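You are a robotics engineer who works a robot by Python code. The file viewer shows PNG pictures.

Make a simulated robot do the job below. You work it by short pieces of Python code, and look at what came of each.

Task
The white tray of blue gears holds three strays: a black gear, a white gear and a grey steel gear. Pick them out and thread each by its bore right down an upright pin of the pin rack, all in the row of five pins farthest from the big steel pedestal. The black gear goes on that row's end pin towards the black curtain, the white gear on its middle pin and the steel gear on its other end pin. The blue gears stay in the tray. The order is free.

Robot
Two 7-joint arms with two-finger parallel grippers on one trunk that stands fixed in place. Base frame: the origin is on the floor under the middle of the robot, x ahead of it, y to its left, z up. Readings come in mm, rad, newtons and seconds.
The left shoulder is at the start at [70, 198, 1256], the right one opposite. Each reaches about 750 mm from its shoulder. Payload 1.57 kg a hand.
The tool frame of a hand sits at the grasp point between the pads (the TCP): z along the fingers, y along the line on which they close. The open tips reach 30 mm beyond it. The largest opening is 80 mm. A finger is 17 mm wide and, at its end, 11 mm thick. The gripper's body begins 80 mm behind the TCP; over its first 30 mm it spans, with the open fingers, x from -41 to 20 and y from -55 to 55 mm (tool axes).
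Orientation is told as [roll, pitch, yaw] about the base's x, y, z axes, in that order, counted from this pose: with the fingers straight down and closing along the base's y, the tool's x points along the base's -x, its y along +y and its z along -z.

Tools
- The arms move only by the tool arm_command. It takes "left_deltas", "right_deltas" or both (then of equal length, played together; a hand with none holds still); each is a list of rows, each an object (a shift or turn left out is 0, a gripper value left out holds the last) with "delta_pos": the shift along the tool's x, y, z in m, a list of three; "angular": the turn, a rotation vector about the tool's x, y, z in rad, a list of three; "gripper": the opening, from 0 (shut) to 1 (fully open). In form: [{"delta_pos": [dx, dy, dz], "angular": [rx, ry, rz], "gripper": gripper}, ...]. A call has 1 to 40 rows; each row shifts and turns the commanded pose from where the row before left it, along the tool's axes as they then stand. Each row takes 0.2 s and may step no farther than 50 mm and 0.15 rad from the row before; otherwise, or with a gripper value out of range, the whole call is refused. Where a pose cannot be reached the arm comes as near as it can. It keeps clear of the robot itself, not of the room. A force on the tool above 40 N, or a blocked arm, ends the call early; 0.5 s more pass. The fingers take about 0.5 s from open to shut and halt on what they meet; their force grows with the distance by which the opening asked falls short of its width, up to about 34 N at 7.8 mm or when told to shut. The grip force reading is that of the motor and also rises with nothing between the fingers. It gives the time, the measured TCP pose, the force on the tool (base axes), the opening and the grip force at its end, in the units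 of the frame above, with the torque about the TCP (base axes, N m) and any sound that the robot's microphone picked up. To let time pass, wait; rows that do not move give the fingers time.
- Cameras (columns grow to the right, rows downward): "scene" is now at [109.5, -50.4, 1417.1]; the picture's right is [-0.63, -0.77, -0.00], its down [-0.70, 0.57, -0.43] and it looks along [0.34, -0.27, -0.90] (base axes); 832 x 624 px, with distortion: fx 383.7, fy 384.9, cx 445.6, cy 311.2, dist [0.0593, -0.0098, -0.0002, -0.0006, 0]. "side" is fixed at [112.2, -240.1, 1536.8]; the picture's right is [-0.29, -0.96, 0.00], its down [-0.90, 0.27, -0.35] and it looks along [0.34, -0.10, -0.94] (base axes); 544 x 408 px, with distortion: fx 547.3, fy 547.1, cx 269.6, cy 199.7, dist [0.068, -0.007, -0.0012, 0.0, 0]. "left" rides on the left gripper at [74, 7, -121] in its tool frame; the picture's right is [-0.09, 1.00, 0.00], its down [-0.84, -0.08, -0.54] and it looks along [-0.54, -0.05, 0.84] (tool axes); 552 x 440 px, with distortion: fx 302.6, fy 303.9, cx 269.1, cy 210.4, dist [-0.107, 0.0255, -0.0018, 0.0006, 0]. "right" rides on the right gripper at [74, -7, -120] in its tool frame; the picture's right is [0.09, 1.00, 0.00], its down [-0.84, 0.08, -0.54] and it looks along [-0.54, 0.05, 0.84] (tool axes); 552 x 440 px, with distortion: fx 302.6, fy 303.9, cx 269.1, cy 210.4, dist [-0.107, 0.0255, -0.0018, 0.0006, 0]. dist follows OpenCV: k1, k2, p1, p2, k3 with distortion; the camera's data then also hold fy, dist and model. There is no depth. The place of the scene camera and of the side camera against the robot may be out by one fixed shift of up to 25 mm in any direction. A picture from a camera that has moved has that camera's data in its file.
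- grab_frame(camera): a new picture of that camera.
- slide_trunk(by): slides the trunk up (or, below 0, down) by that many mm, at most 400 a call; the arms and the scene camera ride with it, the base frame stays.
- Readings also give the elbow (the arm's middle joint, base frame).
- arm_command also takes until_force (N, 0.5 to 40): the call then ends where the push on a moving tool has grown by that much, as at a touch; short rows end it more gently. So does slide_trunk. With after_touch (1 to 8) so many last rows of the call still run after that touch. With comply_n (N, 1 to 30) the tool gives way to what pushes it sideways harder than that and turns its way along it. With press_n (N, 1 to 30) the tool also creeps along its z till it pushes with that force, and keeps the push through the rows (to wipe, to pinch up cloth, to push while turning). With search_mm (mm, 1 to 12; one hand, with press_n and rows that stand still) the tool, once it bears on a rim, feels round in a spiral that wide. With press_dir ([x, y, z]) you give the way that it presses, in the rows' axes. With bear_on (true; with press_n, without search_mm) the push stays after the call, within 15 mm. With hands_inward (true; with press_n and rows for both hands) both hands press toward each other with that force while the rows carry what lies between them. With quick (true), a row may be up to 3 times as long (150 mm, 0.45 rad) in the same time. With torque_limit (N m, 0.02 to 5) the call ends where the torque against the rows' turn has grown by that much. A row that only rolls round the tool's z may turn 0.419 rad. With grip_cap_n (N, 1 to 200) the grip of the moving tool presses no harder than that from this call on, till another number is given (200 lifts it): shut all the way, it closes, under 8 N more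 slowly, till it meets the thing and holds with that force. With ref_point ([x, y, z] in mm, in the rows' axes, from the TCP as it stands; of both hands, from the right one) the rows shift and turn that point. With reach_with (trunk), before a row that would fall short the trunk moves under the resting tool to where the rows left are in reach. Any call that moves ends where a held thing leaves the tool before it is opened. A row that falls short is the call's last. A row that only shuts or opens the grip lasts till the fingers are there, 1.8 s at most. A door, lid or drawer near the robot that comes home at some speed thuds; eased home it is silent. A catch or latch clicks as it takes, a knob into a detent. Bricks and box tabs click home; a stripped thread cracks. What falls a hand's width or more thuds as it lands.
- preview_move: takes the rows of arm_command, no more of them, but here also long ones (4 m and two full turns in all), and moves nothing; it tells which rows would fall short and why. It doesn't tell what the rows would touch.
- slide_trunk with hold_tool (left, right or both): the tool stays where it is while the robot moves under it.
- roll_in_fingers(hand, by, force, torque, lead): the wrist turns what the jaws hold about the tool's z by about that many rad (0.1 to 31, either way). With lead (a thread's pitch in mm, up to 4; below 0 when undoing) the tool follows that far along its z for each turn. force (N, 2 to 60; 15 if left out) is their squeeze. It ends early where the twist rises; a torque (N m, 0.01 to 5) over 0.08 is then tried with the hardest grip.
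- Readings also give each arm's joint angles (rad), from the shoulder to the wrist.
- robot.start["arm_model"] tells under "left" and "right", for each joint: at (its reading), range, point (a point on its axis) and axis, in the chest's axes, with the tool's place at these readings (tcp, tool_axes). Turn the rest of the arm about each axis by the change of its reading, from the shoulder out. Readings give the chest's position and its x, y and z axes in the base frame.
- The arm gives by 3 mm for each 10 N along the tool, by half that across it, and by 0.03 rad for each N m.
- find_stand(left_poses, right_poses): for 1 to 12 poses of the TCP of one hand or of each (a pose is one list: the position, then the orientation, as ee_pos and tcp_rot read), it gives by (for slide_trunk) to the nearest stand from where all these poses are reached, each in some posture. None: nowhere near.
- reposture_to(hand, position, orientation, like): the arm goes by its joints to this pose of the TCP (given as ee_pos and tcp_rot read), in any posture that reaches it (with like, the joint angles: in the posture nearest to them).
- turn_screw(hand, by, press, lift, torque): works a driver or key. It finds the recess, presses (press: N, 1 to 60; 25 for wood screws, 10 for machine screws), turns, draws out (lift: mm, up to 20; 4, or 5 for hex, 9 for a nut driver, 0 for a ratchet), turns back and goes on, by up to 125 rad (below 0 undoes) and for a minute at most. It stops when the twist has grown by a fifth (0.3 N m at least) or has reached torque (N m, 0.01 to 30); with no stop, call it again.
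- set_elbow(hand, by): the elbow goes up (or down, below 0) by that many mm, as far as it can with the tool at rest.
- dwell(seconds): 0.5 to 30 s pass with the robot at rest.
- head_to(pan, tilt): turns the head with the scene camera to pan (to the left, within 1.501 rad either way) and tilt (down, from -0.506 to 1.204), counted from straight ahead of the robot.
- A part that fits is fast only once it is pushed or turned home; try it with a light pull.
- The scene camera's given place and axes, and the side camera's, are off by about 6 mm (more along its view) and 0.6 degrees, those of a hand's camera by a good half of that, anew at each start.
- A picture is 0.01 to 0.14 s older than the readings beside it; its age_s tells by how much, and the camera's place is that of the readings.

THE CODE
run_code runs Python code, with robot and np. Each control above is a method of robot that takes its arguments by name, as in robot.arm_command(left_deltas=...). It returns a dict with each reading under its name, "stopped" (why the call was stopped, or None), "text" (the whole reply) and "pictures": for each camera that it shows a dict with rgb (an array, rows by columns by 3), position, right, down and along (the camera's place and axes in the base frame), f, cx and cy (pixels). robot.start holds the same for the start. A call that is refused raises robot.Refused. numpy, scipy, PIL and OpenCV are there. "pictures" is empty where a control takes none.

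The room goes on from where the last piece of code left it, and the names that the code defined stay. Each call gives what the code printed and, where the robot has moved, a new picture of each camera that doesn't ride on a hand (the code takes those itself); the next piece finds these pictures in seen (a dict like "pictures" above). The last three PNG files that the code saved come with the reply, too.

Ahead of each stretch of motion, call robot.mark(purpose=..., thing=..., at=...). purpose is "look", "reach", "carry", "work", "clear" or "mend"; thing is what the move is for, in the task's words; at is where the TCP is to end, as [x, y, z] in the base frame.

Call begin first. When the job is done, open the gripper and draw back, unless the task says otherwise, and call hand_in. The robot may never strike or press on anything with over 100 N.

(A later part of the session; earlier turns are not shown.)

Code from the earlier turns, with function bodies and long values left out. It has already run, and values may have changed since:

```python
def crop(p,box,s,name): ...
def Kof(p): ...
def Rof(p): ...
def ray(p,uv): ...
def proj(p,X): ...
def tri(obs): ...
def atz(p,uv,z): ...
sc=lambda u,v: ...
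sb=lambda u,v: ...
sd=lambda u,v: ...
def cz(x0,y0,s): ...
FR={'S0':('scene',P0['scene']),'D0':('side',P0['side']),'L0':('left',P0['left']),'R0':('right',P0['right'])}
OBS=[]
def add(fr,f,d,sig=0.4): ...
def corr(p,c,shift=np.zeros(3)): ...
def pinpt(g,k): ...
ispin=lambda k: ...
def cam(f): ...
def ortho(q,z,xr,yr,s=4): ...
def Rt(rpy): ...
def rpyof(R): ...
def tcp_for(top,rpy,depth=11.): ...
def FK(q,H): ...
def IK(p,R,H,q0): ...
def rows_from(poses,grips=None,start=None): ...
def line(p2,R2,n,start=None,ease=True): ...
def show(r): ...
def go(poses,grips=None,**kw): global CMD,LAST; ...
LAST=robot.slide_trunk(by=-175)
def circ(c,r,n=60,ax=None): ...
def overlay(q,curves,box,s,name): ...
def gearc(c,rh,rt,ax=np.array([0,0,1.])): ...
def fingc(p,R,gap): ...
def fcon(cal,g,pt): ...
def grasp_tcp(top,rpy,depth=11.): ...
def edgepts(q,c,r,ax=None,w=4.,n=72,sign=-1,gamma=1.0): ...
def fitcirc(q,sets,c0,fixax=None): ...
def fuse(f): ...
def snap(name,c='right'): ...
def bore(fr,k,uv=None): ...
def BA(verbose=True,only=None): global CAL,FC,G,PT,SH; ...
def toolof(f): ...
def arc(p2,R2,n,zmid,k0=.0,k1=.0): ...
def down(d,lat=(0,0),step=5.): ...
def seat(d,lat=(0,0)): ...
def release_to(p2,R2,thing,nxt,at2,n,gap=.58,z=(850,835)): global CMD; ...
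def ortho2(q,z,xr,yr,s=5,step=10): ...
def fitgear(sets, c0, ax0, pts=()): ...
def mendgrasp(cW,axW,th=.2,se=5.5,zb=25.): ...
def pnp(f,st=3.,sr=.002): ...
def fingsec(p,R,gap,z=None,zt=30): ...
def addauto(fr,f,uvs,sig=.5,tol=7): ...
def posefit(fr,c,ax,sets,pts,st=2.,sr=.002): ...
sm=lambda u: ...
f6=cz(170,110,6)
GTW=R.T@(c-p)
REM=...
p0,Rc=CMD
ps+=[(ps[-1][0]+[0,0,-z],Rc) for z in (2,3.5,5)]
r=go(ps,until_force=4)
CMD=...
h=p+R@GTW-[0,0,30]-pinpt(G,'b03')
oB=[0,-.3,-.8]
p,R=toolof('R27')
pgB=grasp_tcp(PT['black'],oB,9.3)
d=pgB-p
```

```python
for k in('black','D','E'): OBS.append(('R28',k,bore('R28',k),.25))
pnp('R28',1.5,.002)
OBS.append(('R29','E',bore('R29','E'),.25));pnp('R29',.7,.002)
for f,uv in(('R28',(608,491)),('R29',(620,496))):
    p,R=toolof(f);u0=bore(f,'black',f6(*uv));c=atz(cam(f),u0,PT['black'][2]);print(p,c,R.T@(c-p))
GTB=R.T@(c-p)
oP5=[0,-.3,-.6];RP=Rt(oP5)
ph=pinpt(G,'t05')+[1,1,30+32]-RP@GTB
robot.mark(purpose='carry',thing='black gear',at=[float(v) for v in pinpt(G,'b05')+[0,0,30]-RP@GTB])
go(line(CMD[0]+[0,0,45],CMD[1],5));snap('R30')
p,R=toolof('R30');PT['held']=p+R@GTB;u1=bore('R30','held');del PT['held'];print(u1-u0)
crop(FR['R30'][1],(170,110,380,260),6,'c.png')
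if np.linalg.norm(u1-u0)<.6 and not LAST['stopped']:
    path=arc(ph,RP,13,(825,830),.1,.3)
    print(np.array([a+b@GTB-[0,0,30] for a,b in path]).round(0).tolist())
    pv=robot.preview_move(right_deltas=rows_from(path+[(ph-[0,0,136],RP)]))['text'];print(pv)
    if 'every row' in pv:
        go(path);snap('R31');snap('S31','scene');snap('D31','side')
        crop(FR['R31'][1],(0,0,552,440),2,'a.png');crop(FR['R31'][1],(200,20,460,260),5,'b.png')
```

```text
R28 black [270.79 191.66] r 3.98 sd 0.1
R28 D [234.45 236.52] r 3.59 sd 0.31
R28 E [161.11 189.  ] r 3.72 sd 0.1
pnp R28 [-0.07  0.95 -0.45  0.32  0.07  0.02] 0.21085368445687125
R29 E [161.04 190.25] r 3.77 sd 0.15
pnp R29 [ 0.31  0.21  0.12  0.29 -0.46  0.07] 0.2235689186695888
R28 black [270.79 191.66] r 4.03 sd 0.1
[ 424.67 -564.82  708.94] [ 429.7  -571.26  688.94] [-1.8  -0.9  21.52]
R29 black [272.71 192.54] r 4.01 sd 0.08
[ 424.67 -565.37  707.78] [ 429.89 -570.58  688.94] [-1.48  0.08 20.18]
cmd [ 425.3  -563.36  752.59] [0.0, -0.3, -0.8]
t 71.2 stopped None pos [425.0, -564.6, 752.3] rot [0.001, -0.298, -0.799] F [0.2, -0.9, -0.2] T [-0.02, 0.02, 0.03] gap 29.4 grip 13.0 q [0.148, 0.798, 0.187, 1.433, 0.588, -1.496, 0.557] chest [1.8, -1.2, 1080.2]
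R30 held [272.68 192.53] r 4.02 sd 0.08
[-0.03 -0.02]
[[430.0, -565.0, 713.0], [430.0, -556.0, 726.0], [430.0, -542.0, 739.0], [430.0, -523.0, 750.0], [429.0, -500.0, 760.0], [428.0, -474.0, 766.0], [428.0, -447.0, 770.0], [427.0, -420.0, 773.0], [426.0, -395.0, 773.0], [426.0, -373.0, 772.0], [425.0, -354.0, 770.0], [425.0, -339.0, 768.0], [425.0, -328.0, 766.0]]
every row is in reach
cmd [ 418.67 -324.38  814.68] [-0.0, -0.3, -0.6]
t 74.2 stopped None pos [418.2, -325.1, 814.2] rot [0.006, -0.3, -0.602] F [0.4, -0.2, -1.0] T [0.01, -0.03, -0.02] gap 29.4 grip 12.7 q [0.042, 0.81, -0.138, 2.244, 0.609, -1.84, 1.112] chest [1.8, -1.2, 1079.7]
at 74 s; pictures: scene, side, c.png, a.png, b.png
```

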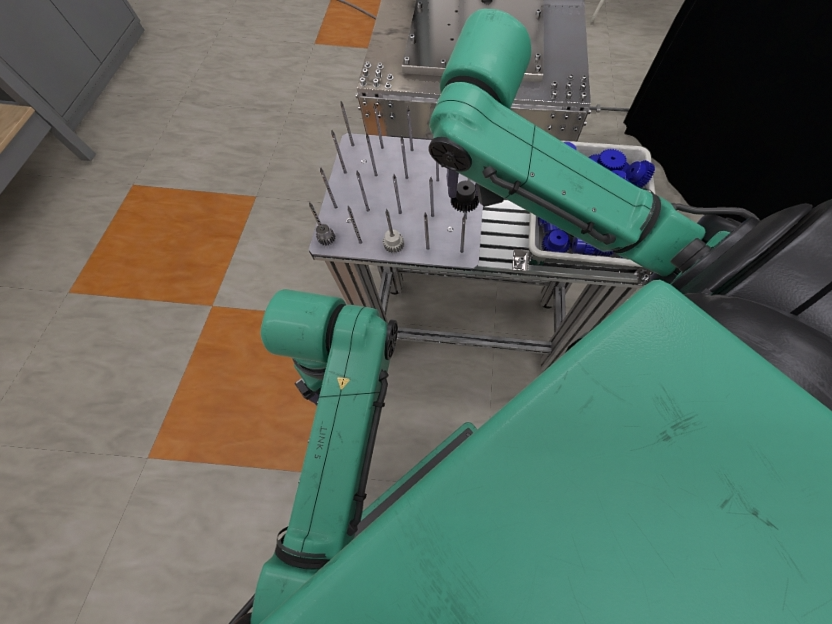

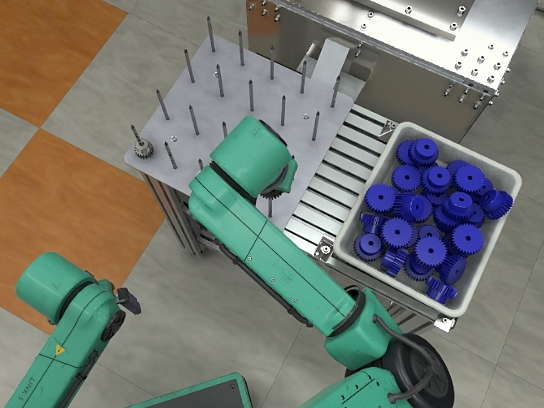

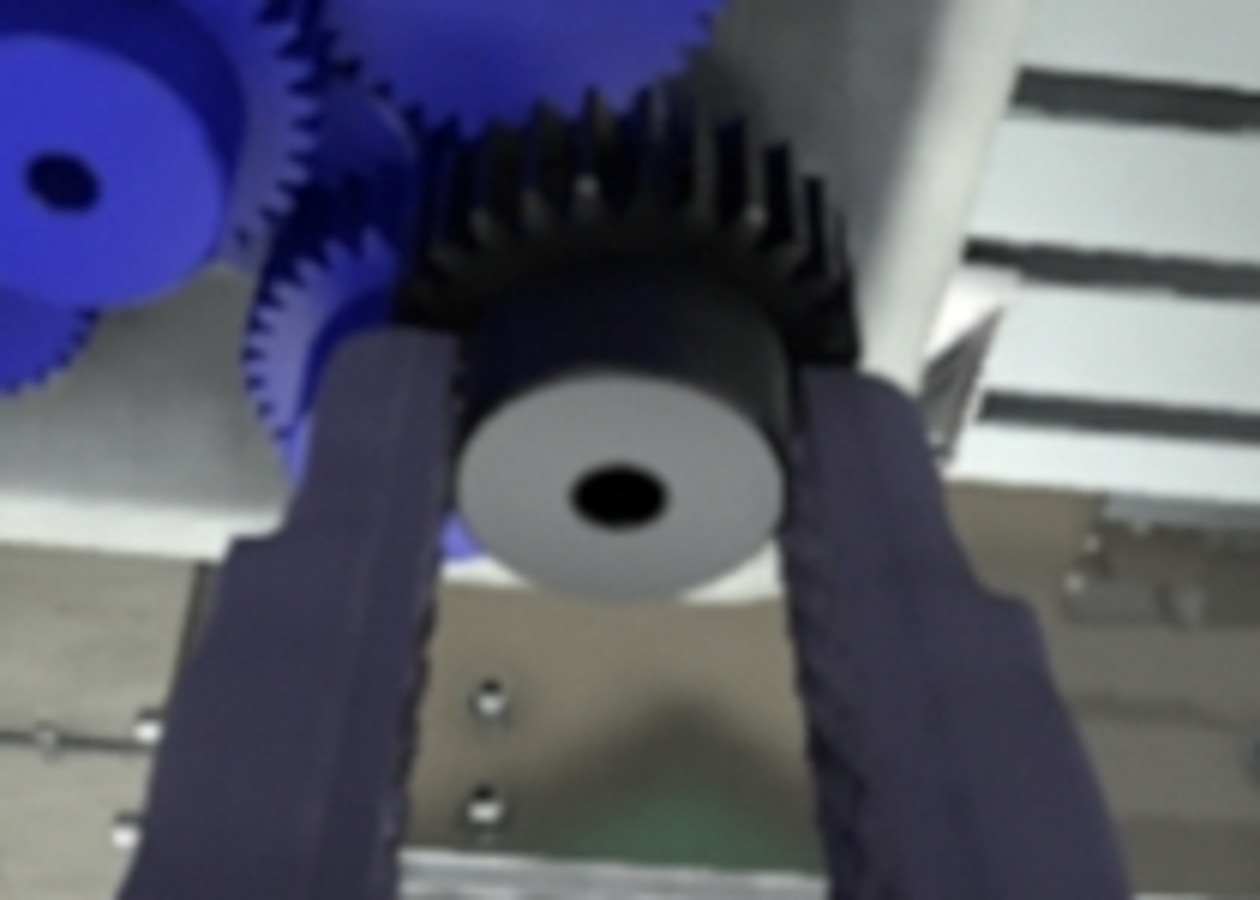

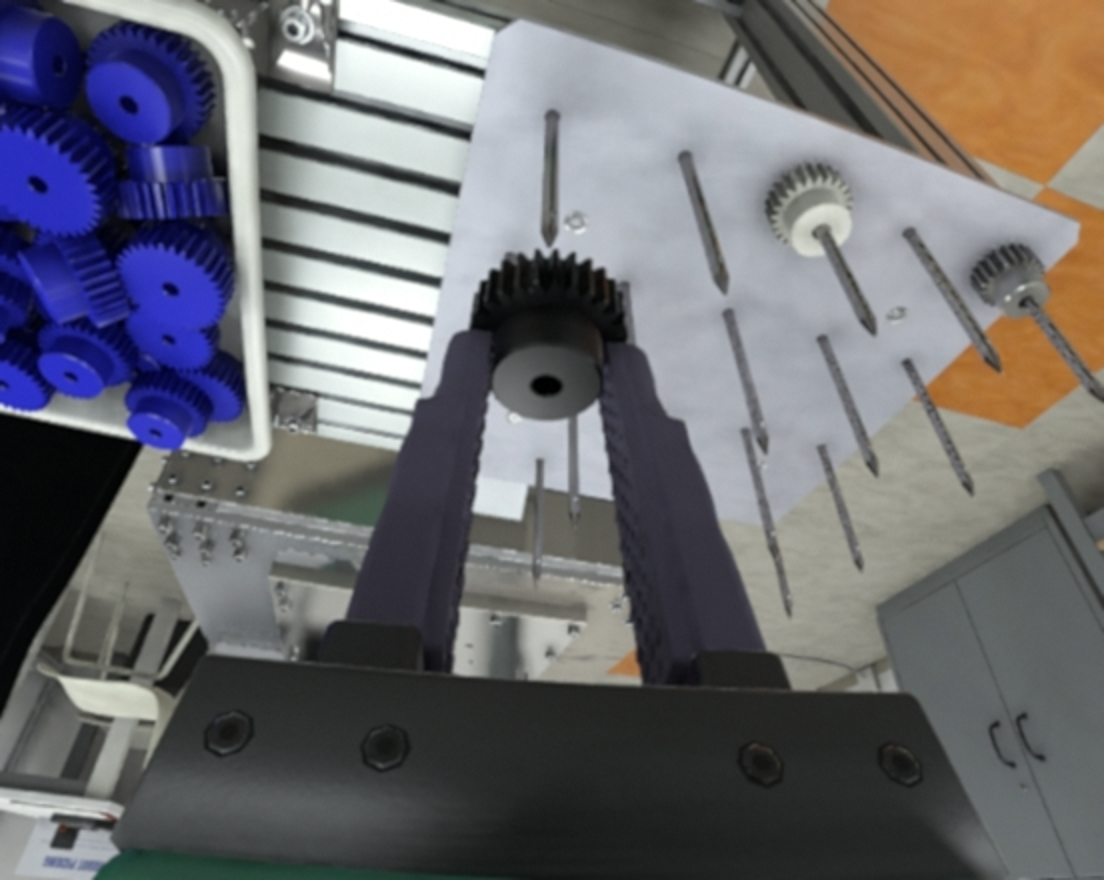

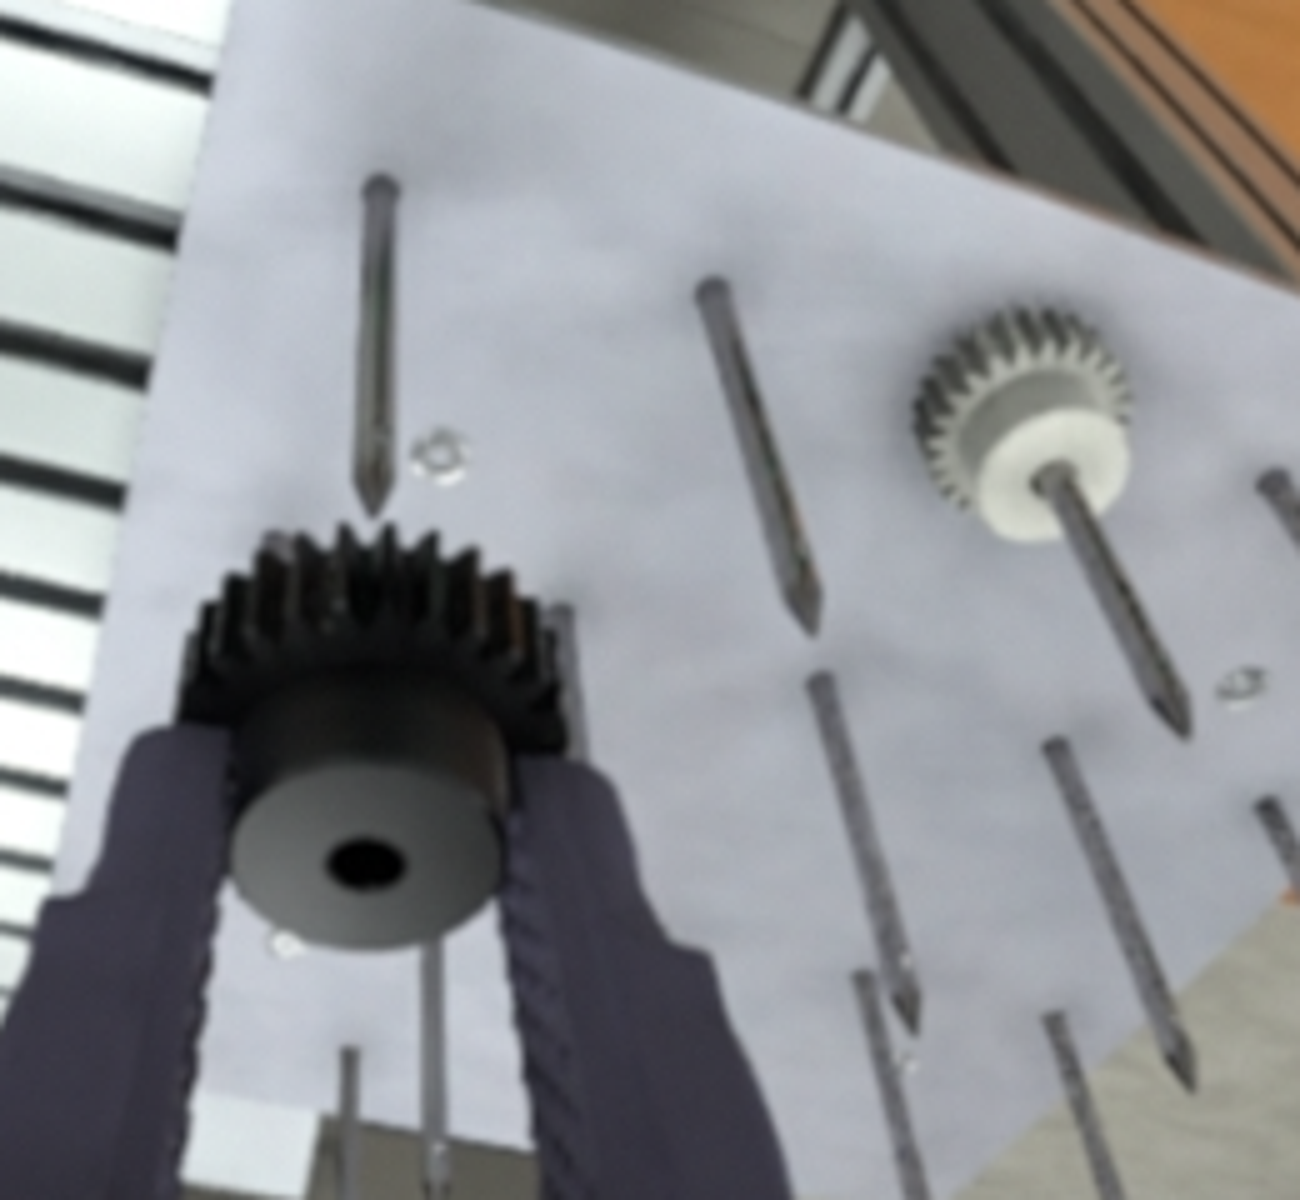

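```python
GTB=np.array([-1.95,.1,20.95])
addauto('R31',cz(200,20,5),[(381,190),(373,521),(712,292),(816,640),(1189,743),(1273,484),(821,684),(917,1037),(1056,749),(1193,1093),(441,456),(1243,687),(350,1052),(1055,1020),(863,977)],.35)
addauto('R31',cz(0,0,2),[(171,289),(73,377),(156,432),(1000,372),(972,495)],.6)
pnp('R31');p,R=toolof('R31');PT['held']=p+R@GTB;u1=bore('R31','held');del PT['held']
dl=pinpt(G,'t05')-(p+R@GTB);print(u1-u0,dl)
if np.abs(dl[:2]).max()<4 and np.linalg.norm(u1-u0)<.6:
    REM=-dl[2]+G[8]-30;d1=-dl[2]+9;REM-=d1
    r=go(down(d1,dl[:2]),until_force=5)
    snap('R32');crop(FR['R32'][1],(180,60,360,260),5,'a.png');print(REM)
```

```text
b05 [-0.5  1.2]; t05 [-0.6 -0. ]; b04 [-0.2  1. ]; t04 [-1.1 -0.5]; t03 [-0.7 -0.1]; b02 [-0.2  0.1]; b13 [-0.4  0.3]; t13 [-0.6  0.2]; b12 [-0.3  0. ]; t12 [-0.3  0.4]; s1 [-0.5  1.3]; s3 [-0.5  0.3]; b34 [-0.   0.6]; b21 [-0.6 -0.1]; b22 [-0.2  0.3]; 
A [-0.   0.5]; E [-1. -0.]; D [-0.2  0.7]; t02 [-0.4  0.6]; t11 [0.3 1.2]; 
pnp R31 [-0.5  -0.41  0.18  2.47 -0.42  0.44] 0.8799409948025033
R31 held [272.6  192.64] r 4.01 sd 0.1
[-0.11  0.1 ] [ -1.17   0.66 -60.97]
cmd [ 417.5  -323.72  744.72] [-0.0, -0.3, -0.6]
t 77.4 stopped None pos [416.3, -325.4, 741.7] rot [0.006, -0.298, -0.602] F [-0.7, 0.0, -0.2] T [0.0, -0.01, 0.02] gap 29.4 grip 12.7 q [-0.07, 0.773, -0.218, 2.121, 0.473, -1.621, 1.098] chest [1.8, -1.3, 1079.7]
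62.599734203051895
at 77 s; pictures: scene, side, a.png
```

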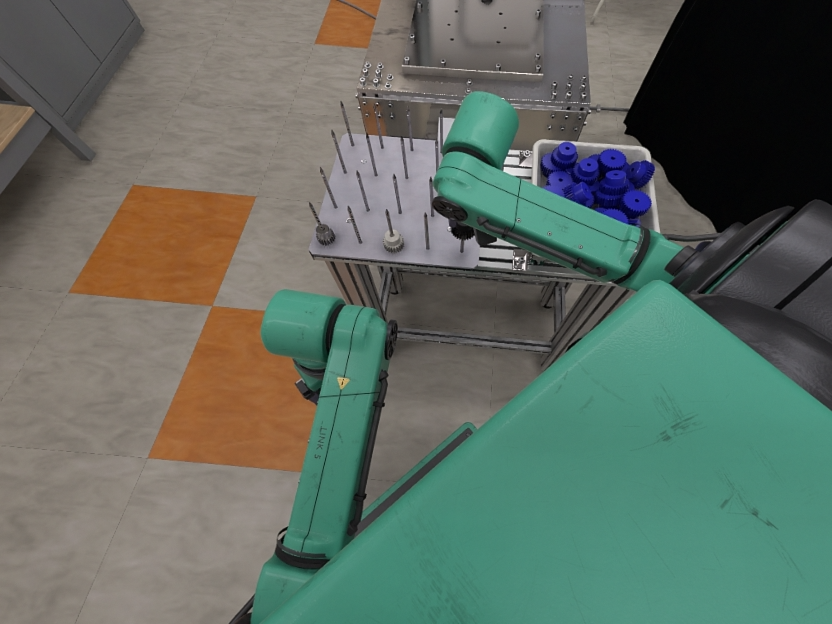

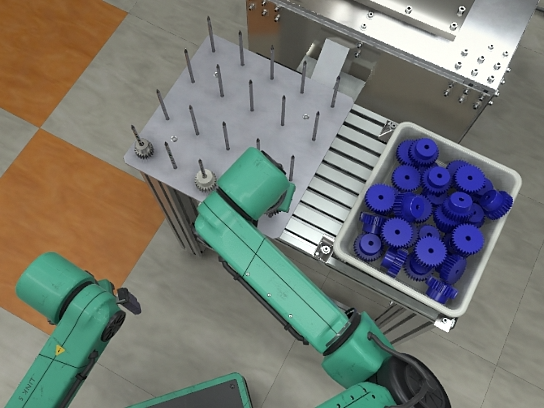

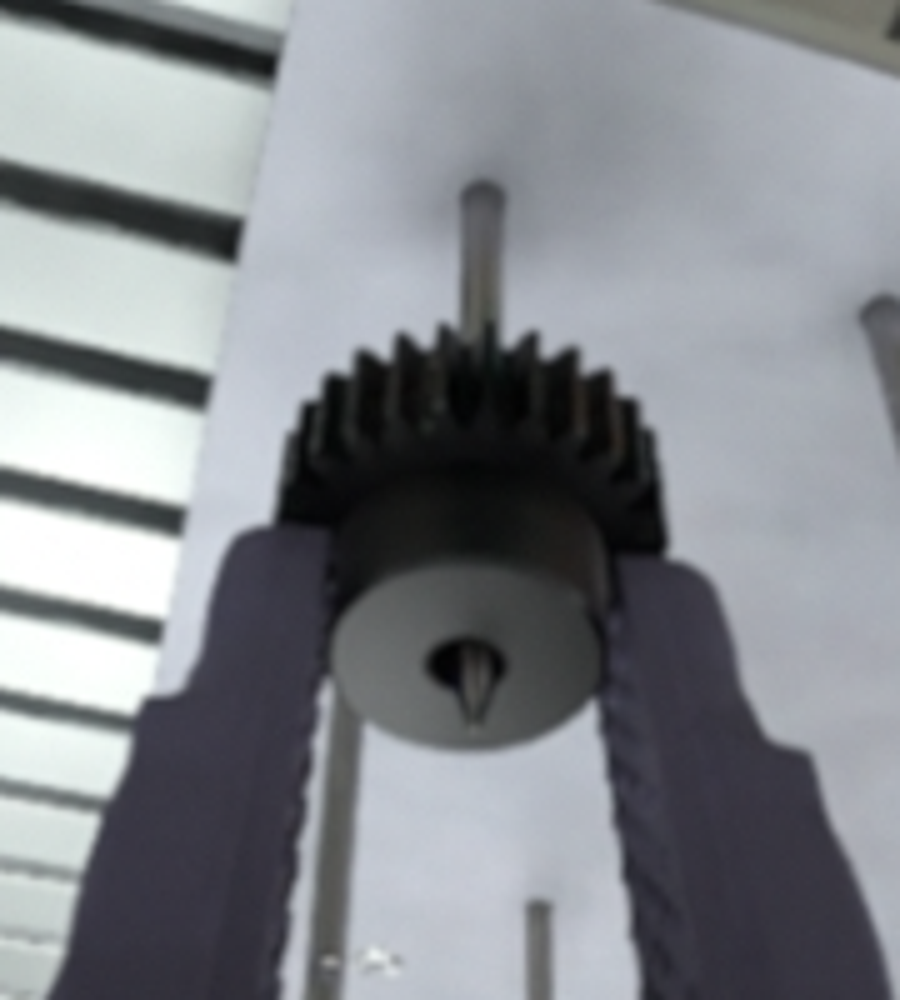

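```python
p0,Rc=CMD
ps=down(REM-5.5,(.4,.6));ps+=[(ps[-1][0]+[0,0,-z],Rc) for z in (2,3.5,5)]
r=go(ps,until_force=4)
if r['stopped']: CMD=[np.r_[ps[-1][0][:2],r['right_ee_pos'][2]],Rc]
snap('R33');crop(FR['R33'][1],(0,0,552,440),2,'a.png')
```

```text
cmd [ 417.9  -323.12  682.62] [-0.0, -0.3, -0.6]
t 80.9 stopped stopped in row 15 (right hand): the force on the tool changed by as much as was asked; the commanded pose now lies on the row's line, as far along as the tool got pos [417.4, -325.1, 685.9] rot [0.004, -0.305, -0.602] F [3.0, -1.4, -0.7] T [-0.02, -0.06, 0.03] gap 29.4 grip 12.4 q [-0.101, 0.724, -0.3, 1.981, 0.374, -1.454, 1.1] chest [1.9, -1.3, 1080.0]
at 81 s; pictures: scene, side, a.png
```

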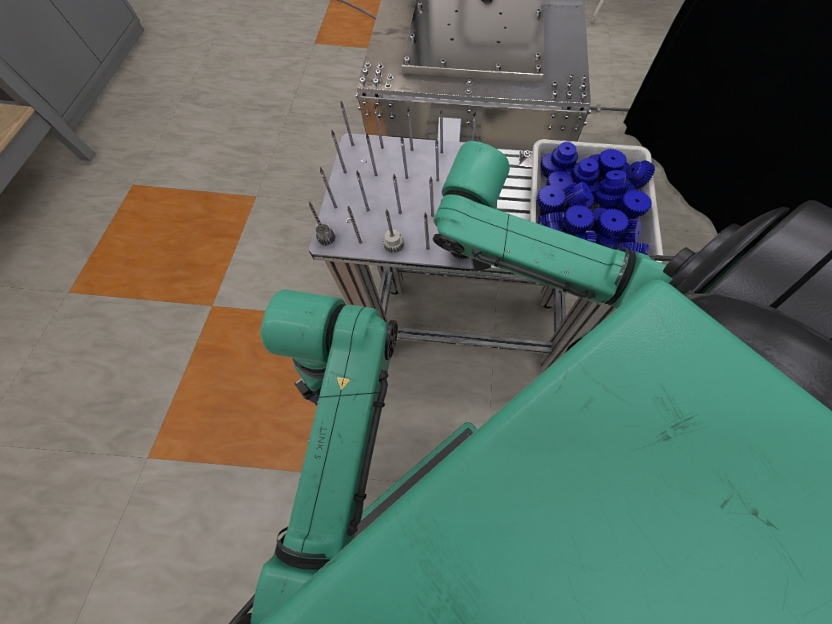

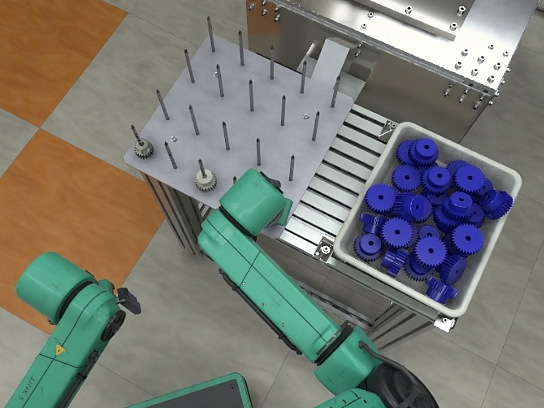

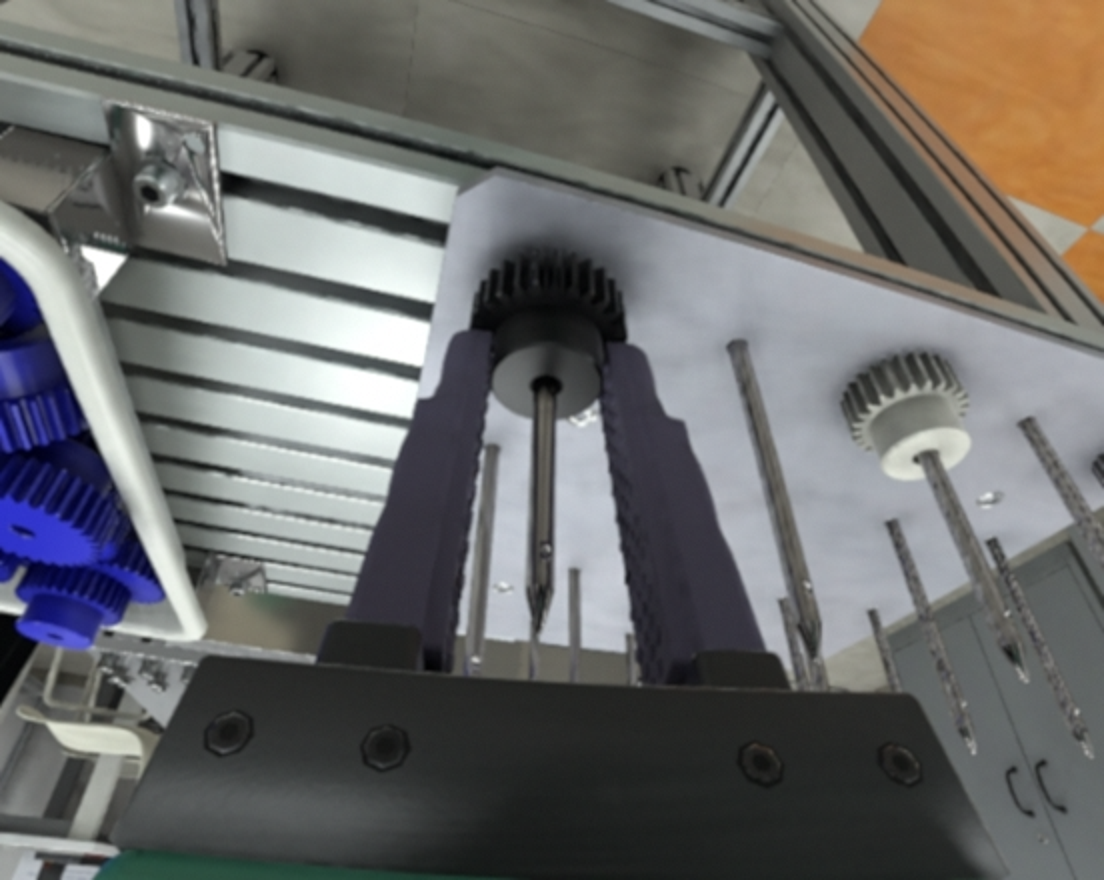

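```python
addauto('R33',cz(0,0,2),[(738,349),(538,634),(816,659),(1026,683),(1028,424),(491,450),(574,572),(893,524),(990,498),(504,587)],.6,12)
pnp('R33');p,R=toolof('R33');h=p+R@GTB-[0,0,30]-pinpt(G,'b05');print(h)
if 1<h[2]<8:
    p0,Rc=CMD
    r=go([(p0+[.8,-.4,-z],Rc) for z in (h[2]*.45,h[2]*.8,h[2]+.4)],until_force=7)
    if r['stopped']: CMD=[np.r_[p0[:2]+[.8,-.4],r['right_ee_pos'][2]],Rc]
if h[2]<8:
    p,R=CMD;pe=p+[-85,-15,150]
    robot.mark(purpose='clear',thing='black gear',at=[float(v) for v in pe])
    path=[(p,R)]+[(p+d,R) for d in ([0,0,10],[0,0,28],[0,0,50],[0,0,74],[-4,-1,98],[-18,-3,120],[-42,-7,137],[-68,-12,147],[-85,-15,150])]
    pv=robot.preview_move(right_deltas=rows_from(path))['text'];print(pv)
    if 'every row' in pv: go(path,[.62]*6+[.8,1,1,1])
    snap('R34');snap('S34','scene');snap('D34','side')
    cv=[]
    for k,rh,rt in(('b01',11.7,16.3),('b03',14.1,19.5),('b05',14.6,22)): cv+=gearc(pinpt(G,k)+[0,0,30],rh,rt)[1::2]
    overlay(cam('R34'),cv,(0,0,552,440),2.5,'a.png');crop(FR['S34'][1],(300,120,680,280),4,'b.png');snap('L34','left');overlay(cam('L34'),cv,(0,200,280,440),4,'c.png')
```

```text
b04 [-0.3  0.2]; t05 [-1.4  2. ]; t04 [0.1 4.7]; t03 [0.  1.4]; b02 [0.2 0.6]; b15 [0.  0.5]; b24 [-0.2  0.2]; b12 [-0.4  0.5]; s3 [0.2 1.5]; s2 [-1.   1.6]; 
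pnp R33 [-0.41  0.62 -0.99 -0.25  0.5  -0.46] 1.0495672843065316
[-0.19  0.38  5.4 ]
cmd [ 418.7  -323.52  680.1 ] [-0.0, -0.3, -0.6]
t 81.8 stopped None pos [416.8, -323.7, 680.7] rot [0.005, -0.303, -0.602] F [0.8, -0.1, -0.4] T [-0.04, 0.0, 0.04] gap 29.4 grip 12.7 q [-0.099, 0.719, -0.309, 1.96, 0.368, -1.436, 1.098] chest [1.5, -1.1, 1080.0]
right hand would fall short: row 10 (row 10: joint 4, 6 at its end (1 is at the shoulder); short by 9.0 mm and 0.0 rad; another posture of the arm reaches the last pose; with reach_with the robot looks for a place from which the rows are in reach)
at 82 s; pictures: scene, side, a.png, b.png, c.png
```

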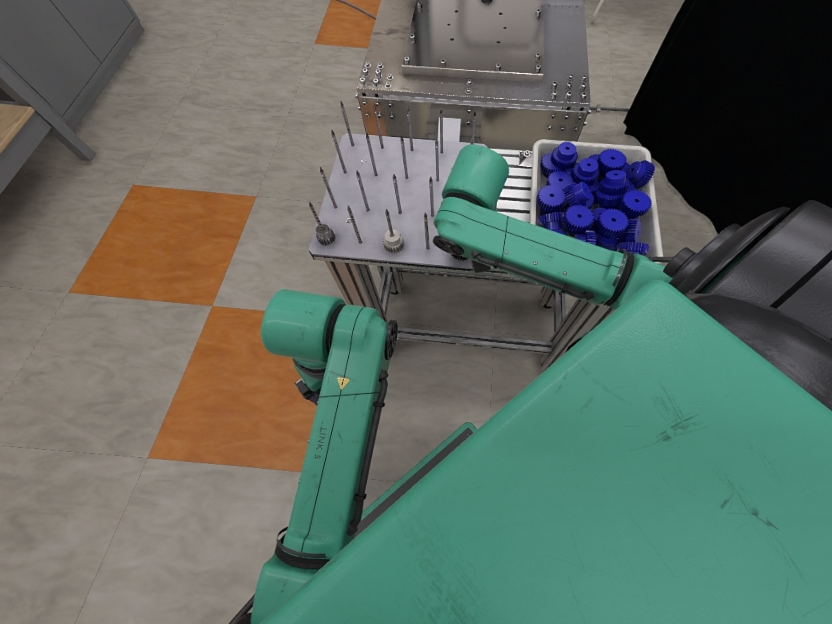

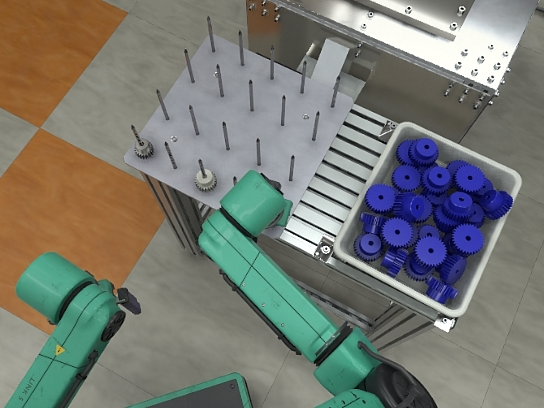

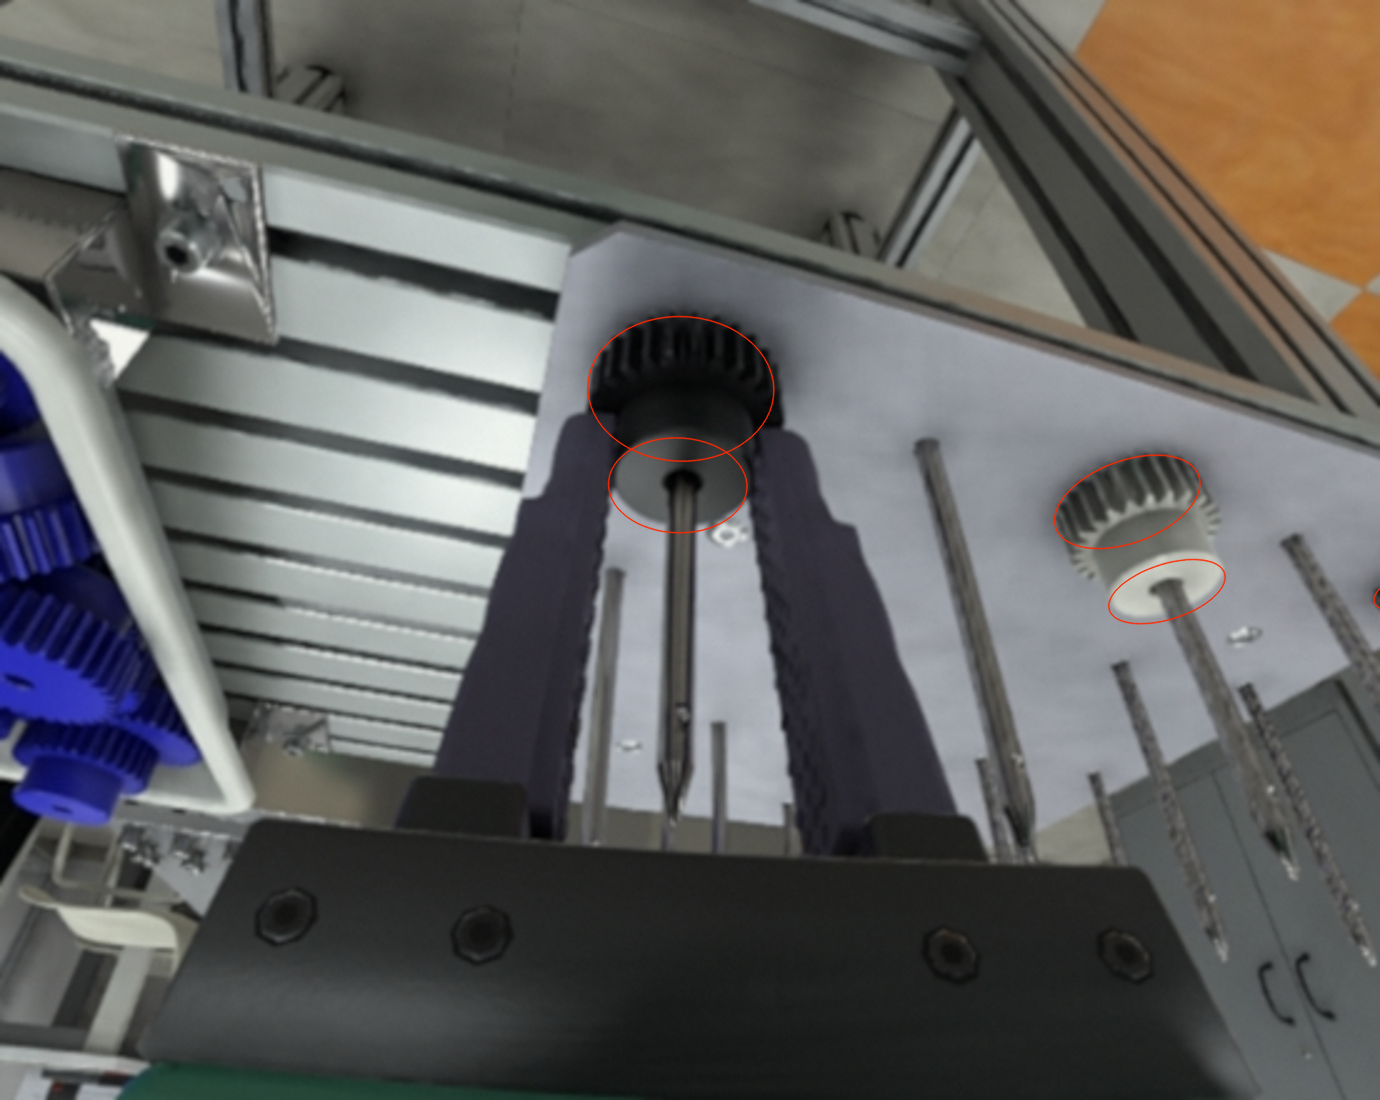

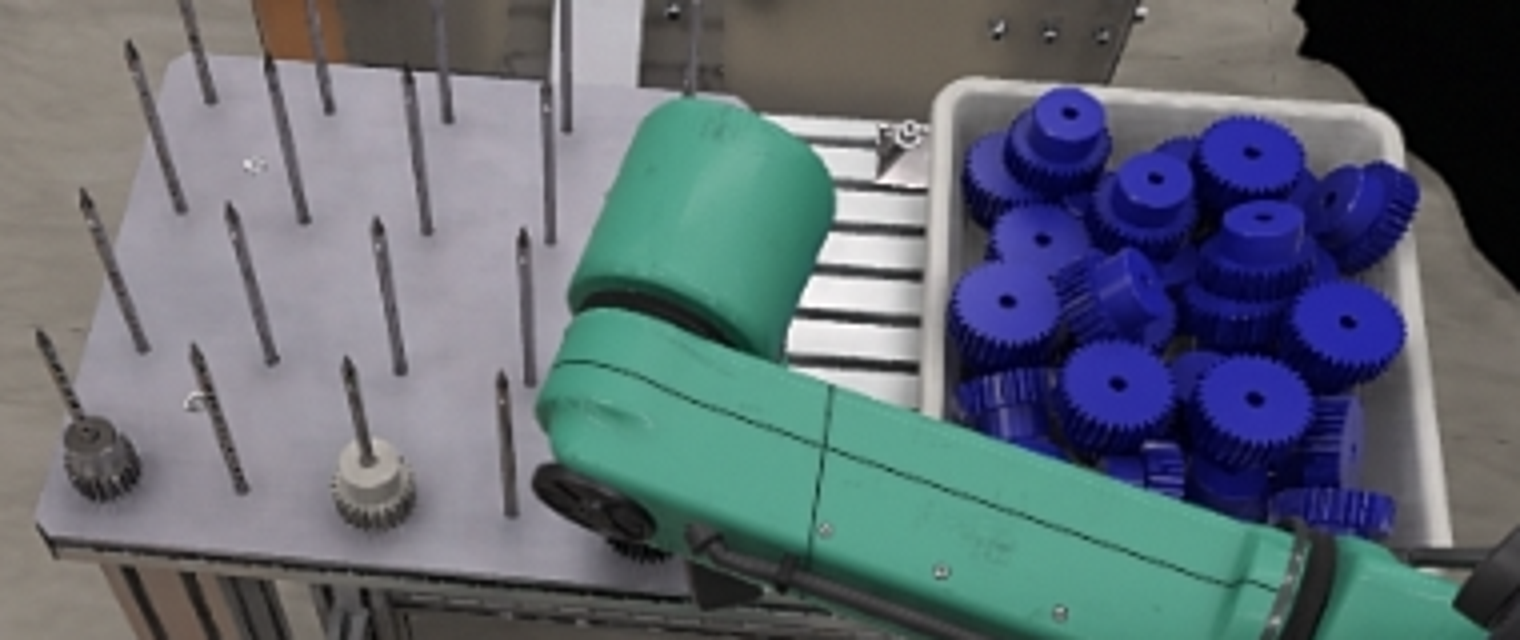

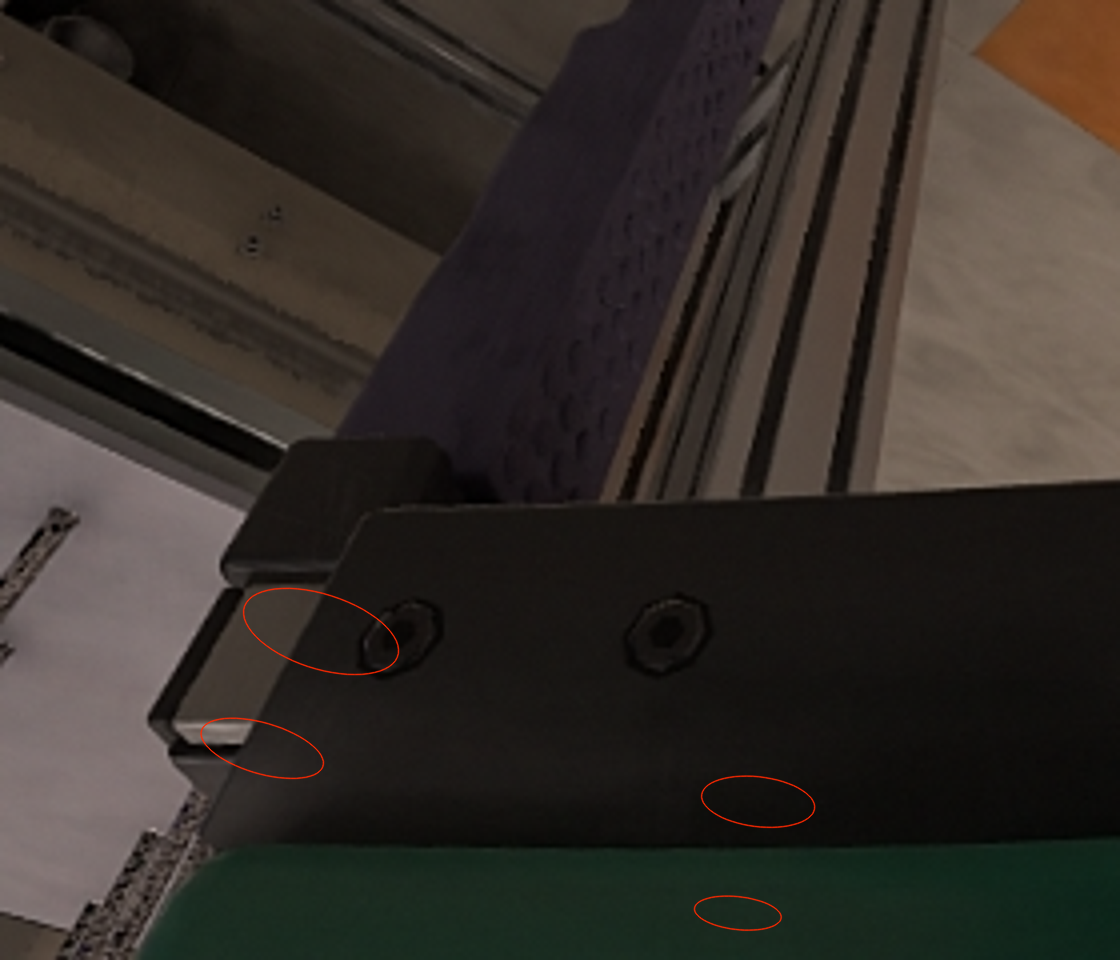

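```python
p,R=CMD;pe=p+[-60,-115,155]
robot.mark(purpose='clear',thing='black gear',at=[float(v) for v in pe])
path=[(p,R)]+[(p+d,R) for d in ([0,0,10],[0,0,28],[0,0,50],[0,0,74],[0,-1,98],[-7,-13,121],[-21,-40,138],[-38,-72,148],[-52,-99,153],[-60,-115,155])]
pv=robot.preview_move(right_deltas=rows_from(path))['text'];print(pv)
if 'every row' in pv:
    go(path,[.62]*6+[.8,1,1,1,1])
    snap('R35');snap('S35','scene');snap('D35','side')
    overlay(cam('R35'),cv,(0,0,552,440),2,'a.png');overlay(cam('S35'),cv,(300,180,500,280),7,'b.png');overlay(cam('D35'),cv,(110,100,330,250),6,'c.png')
```

```text
every row is in reach
cmd [ 358.7  -438.52  835.1 ] [-0.0, -0.3, -0.6]
t 84.7 stopped None pos [355.2, -439.4, 832.8] rot [0.001, -0.301, -0.598] F [0.1, -0.6, 0.7] T [-0.02, -0.02, 0.01] gap 80.0 grip 0.1 q [-0.34, 0.75, 0.485, 2.276, 0.724, -1.817, 0.726] chest [1.5, -1.4, 1079.7]
at 85 s; pictures: scene, side, a.png, b.png, c.png
```

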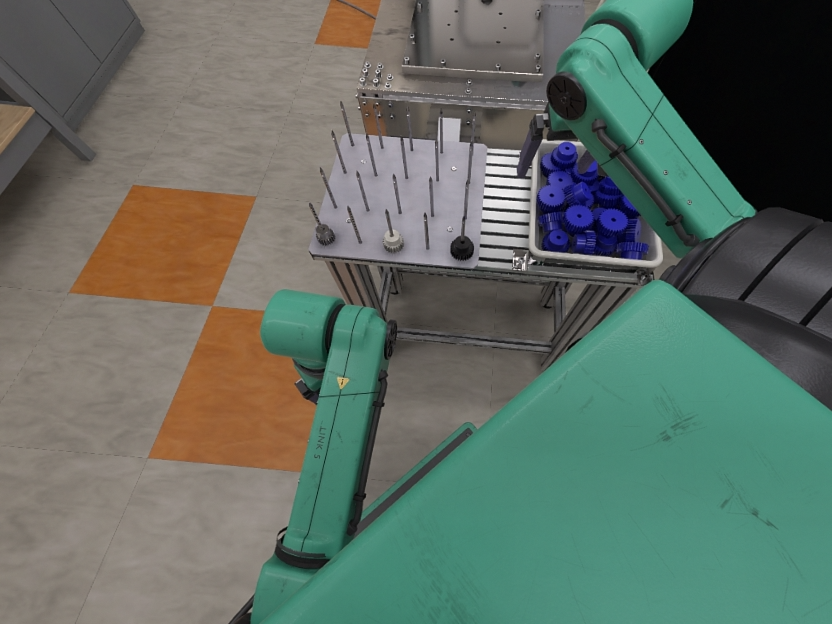

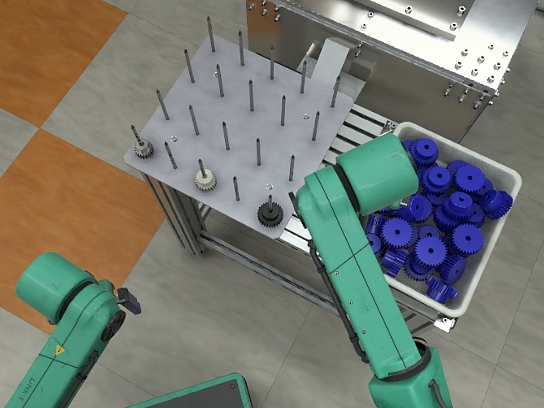

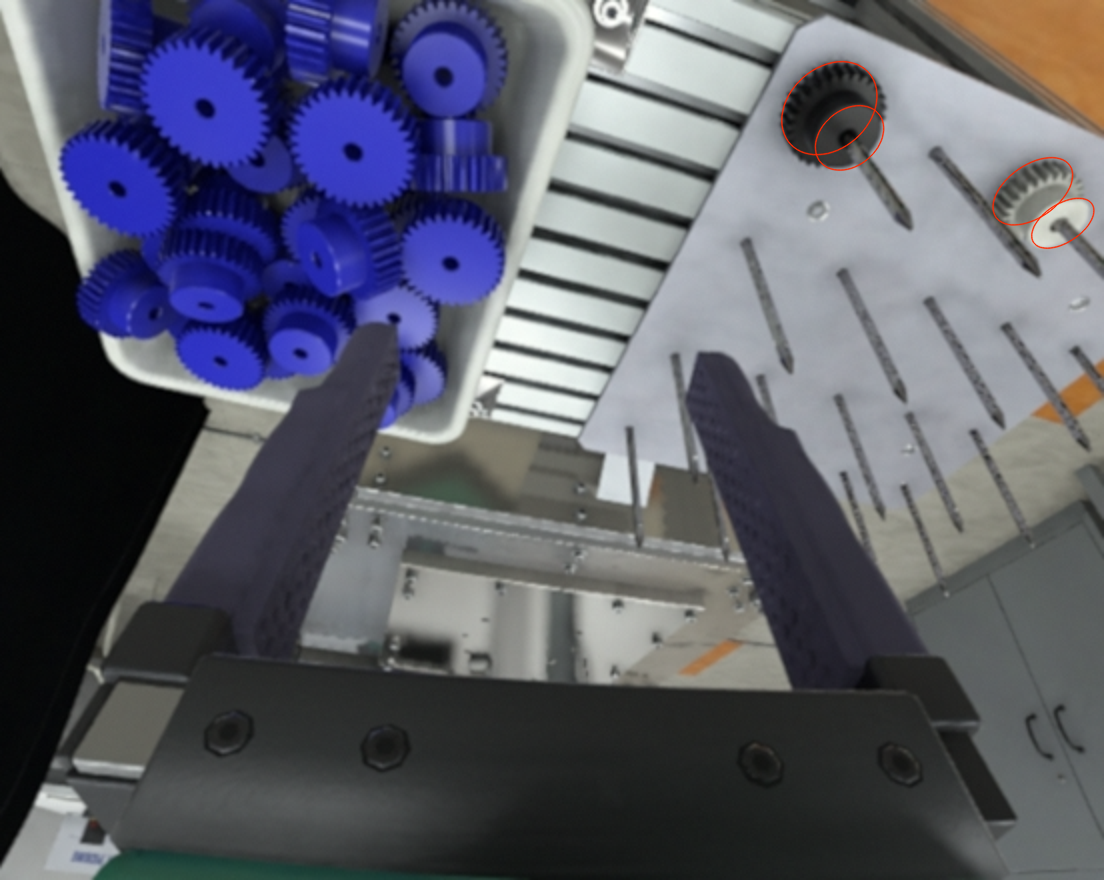

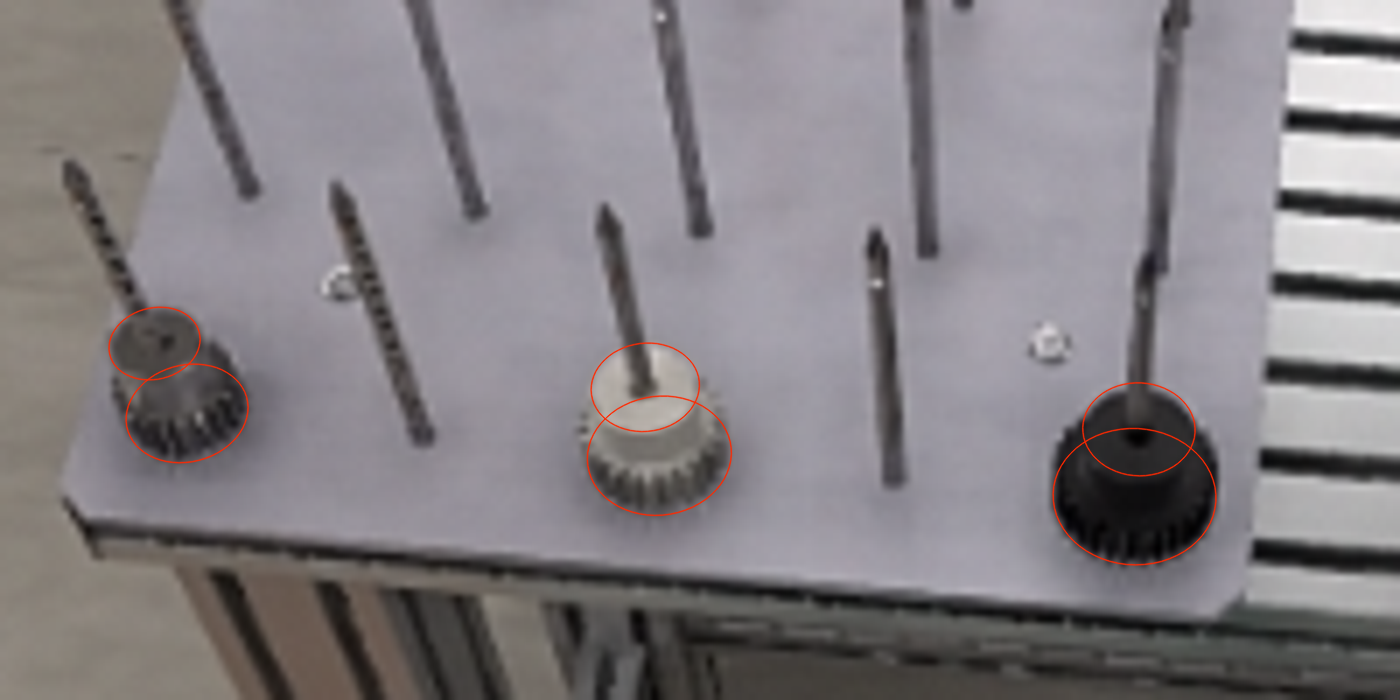

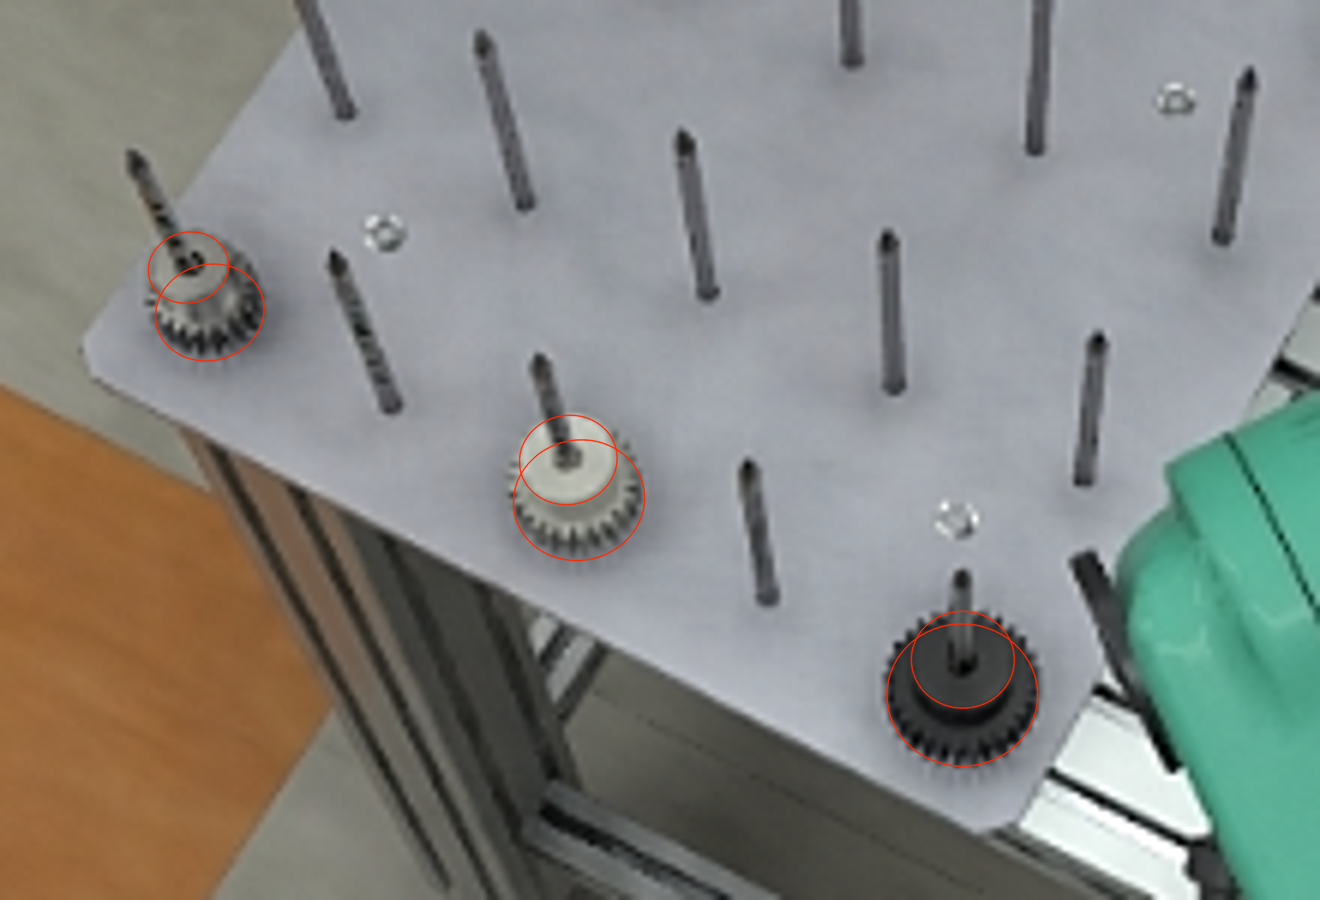

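Request:
hand_in()

```text
Handed in.
```

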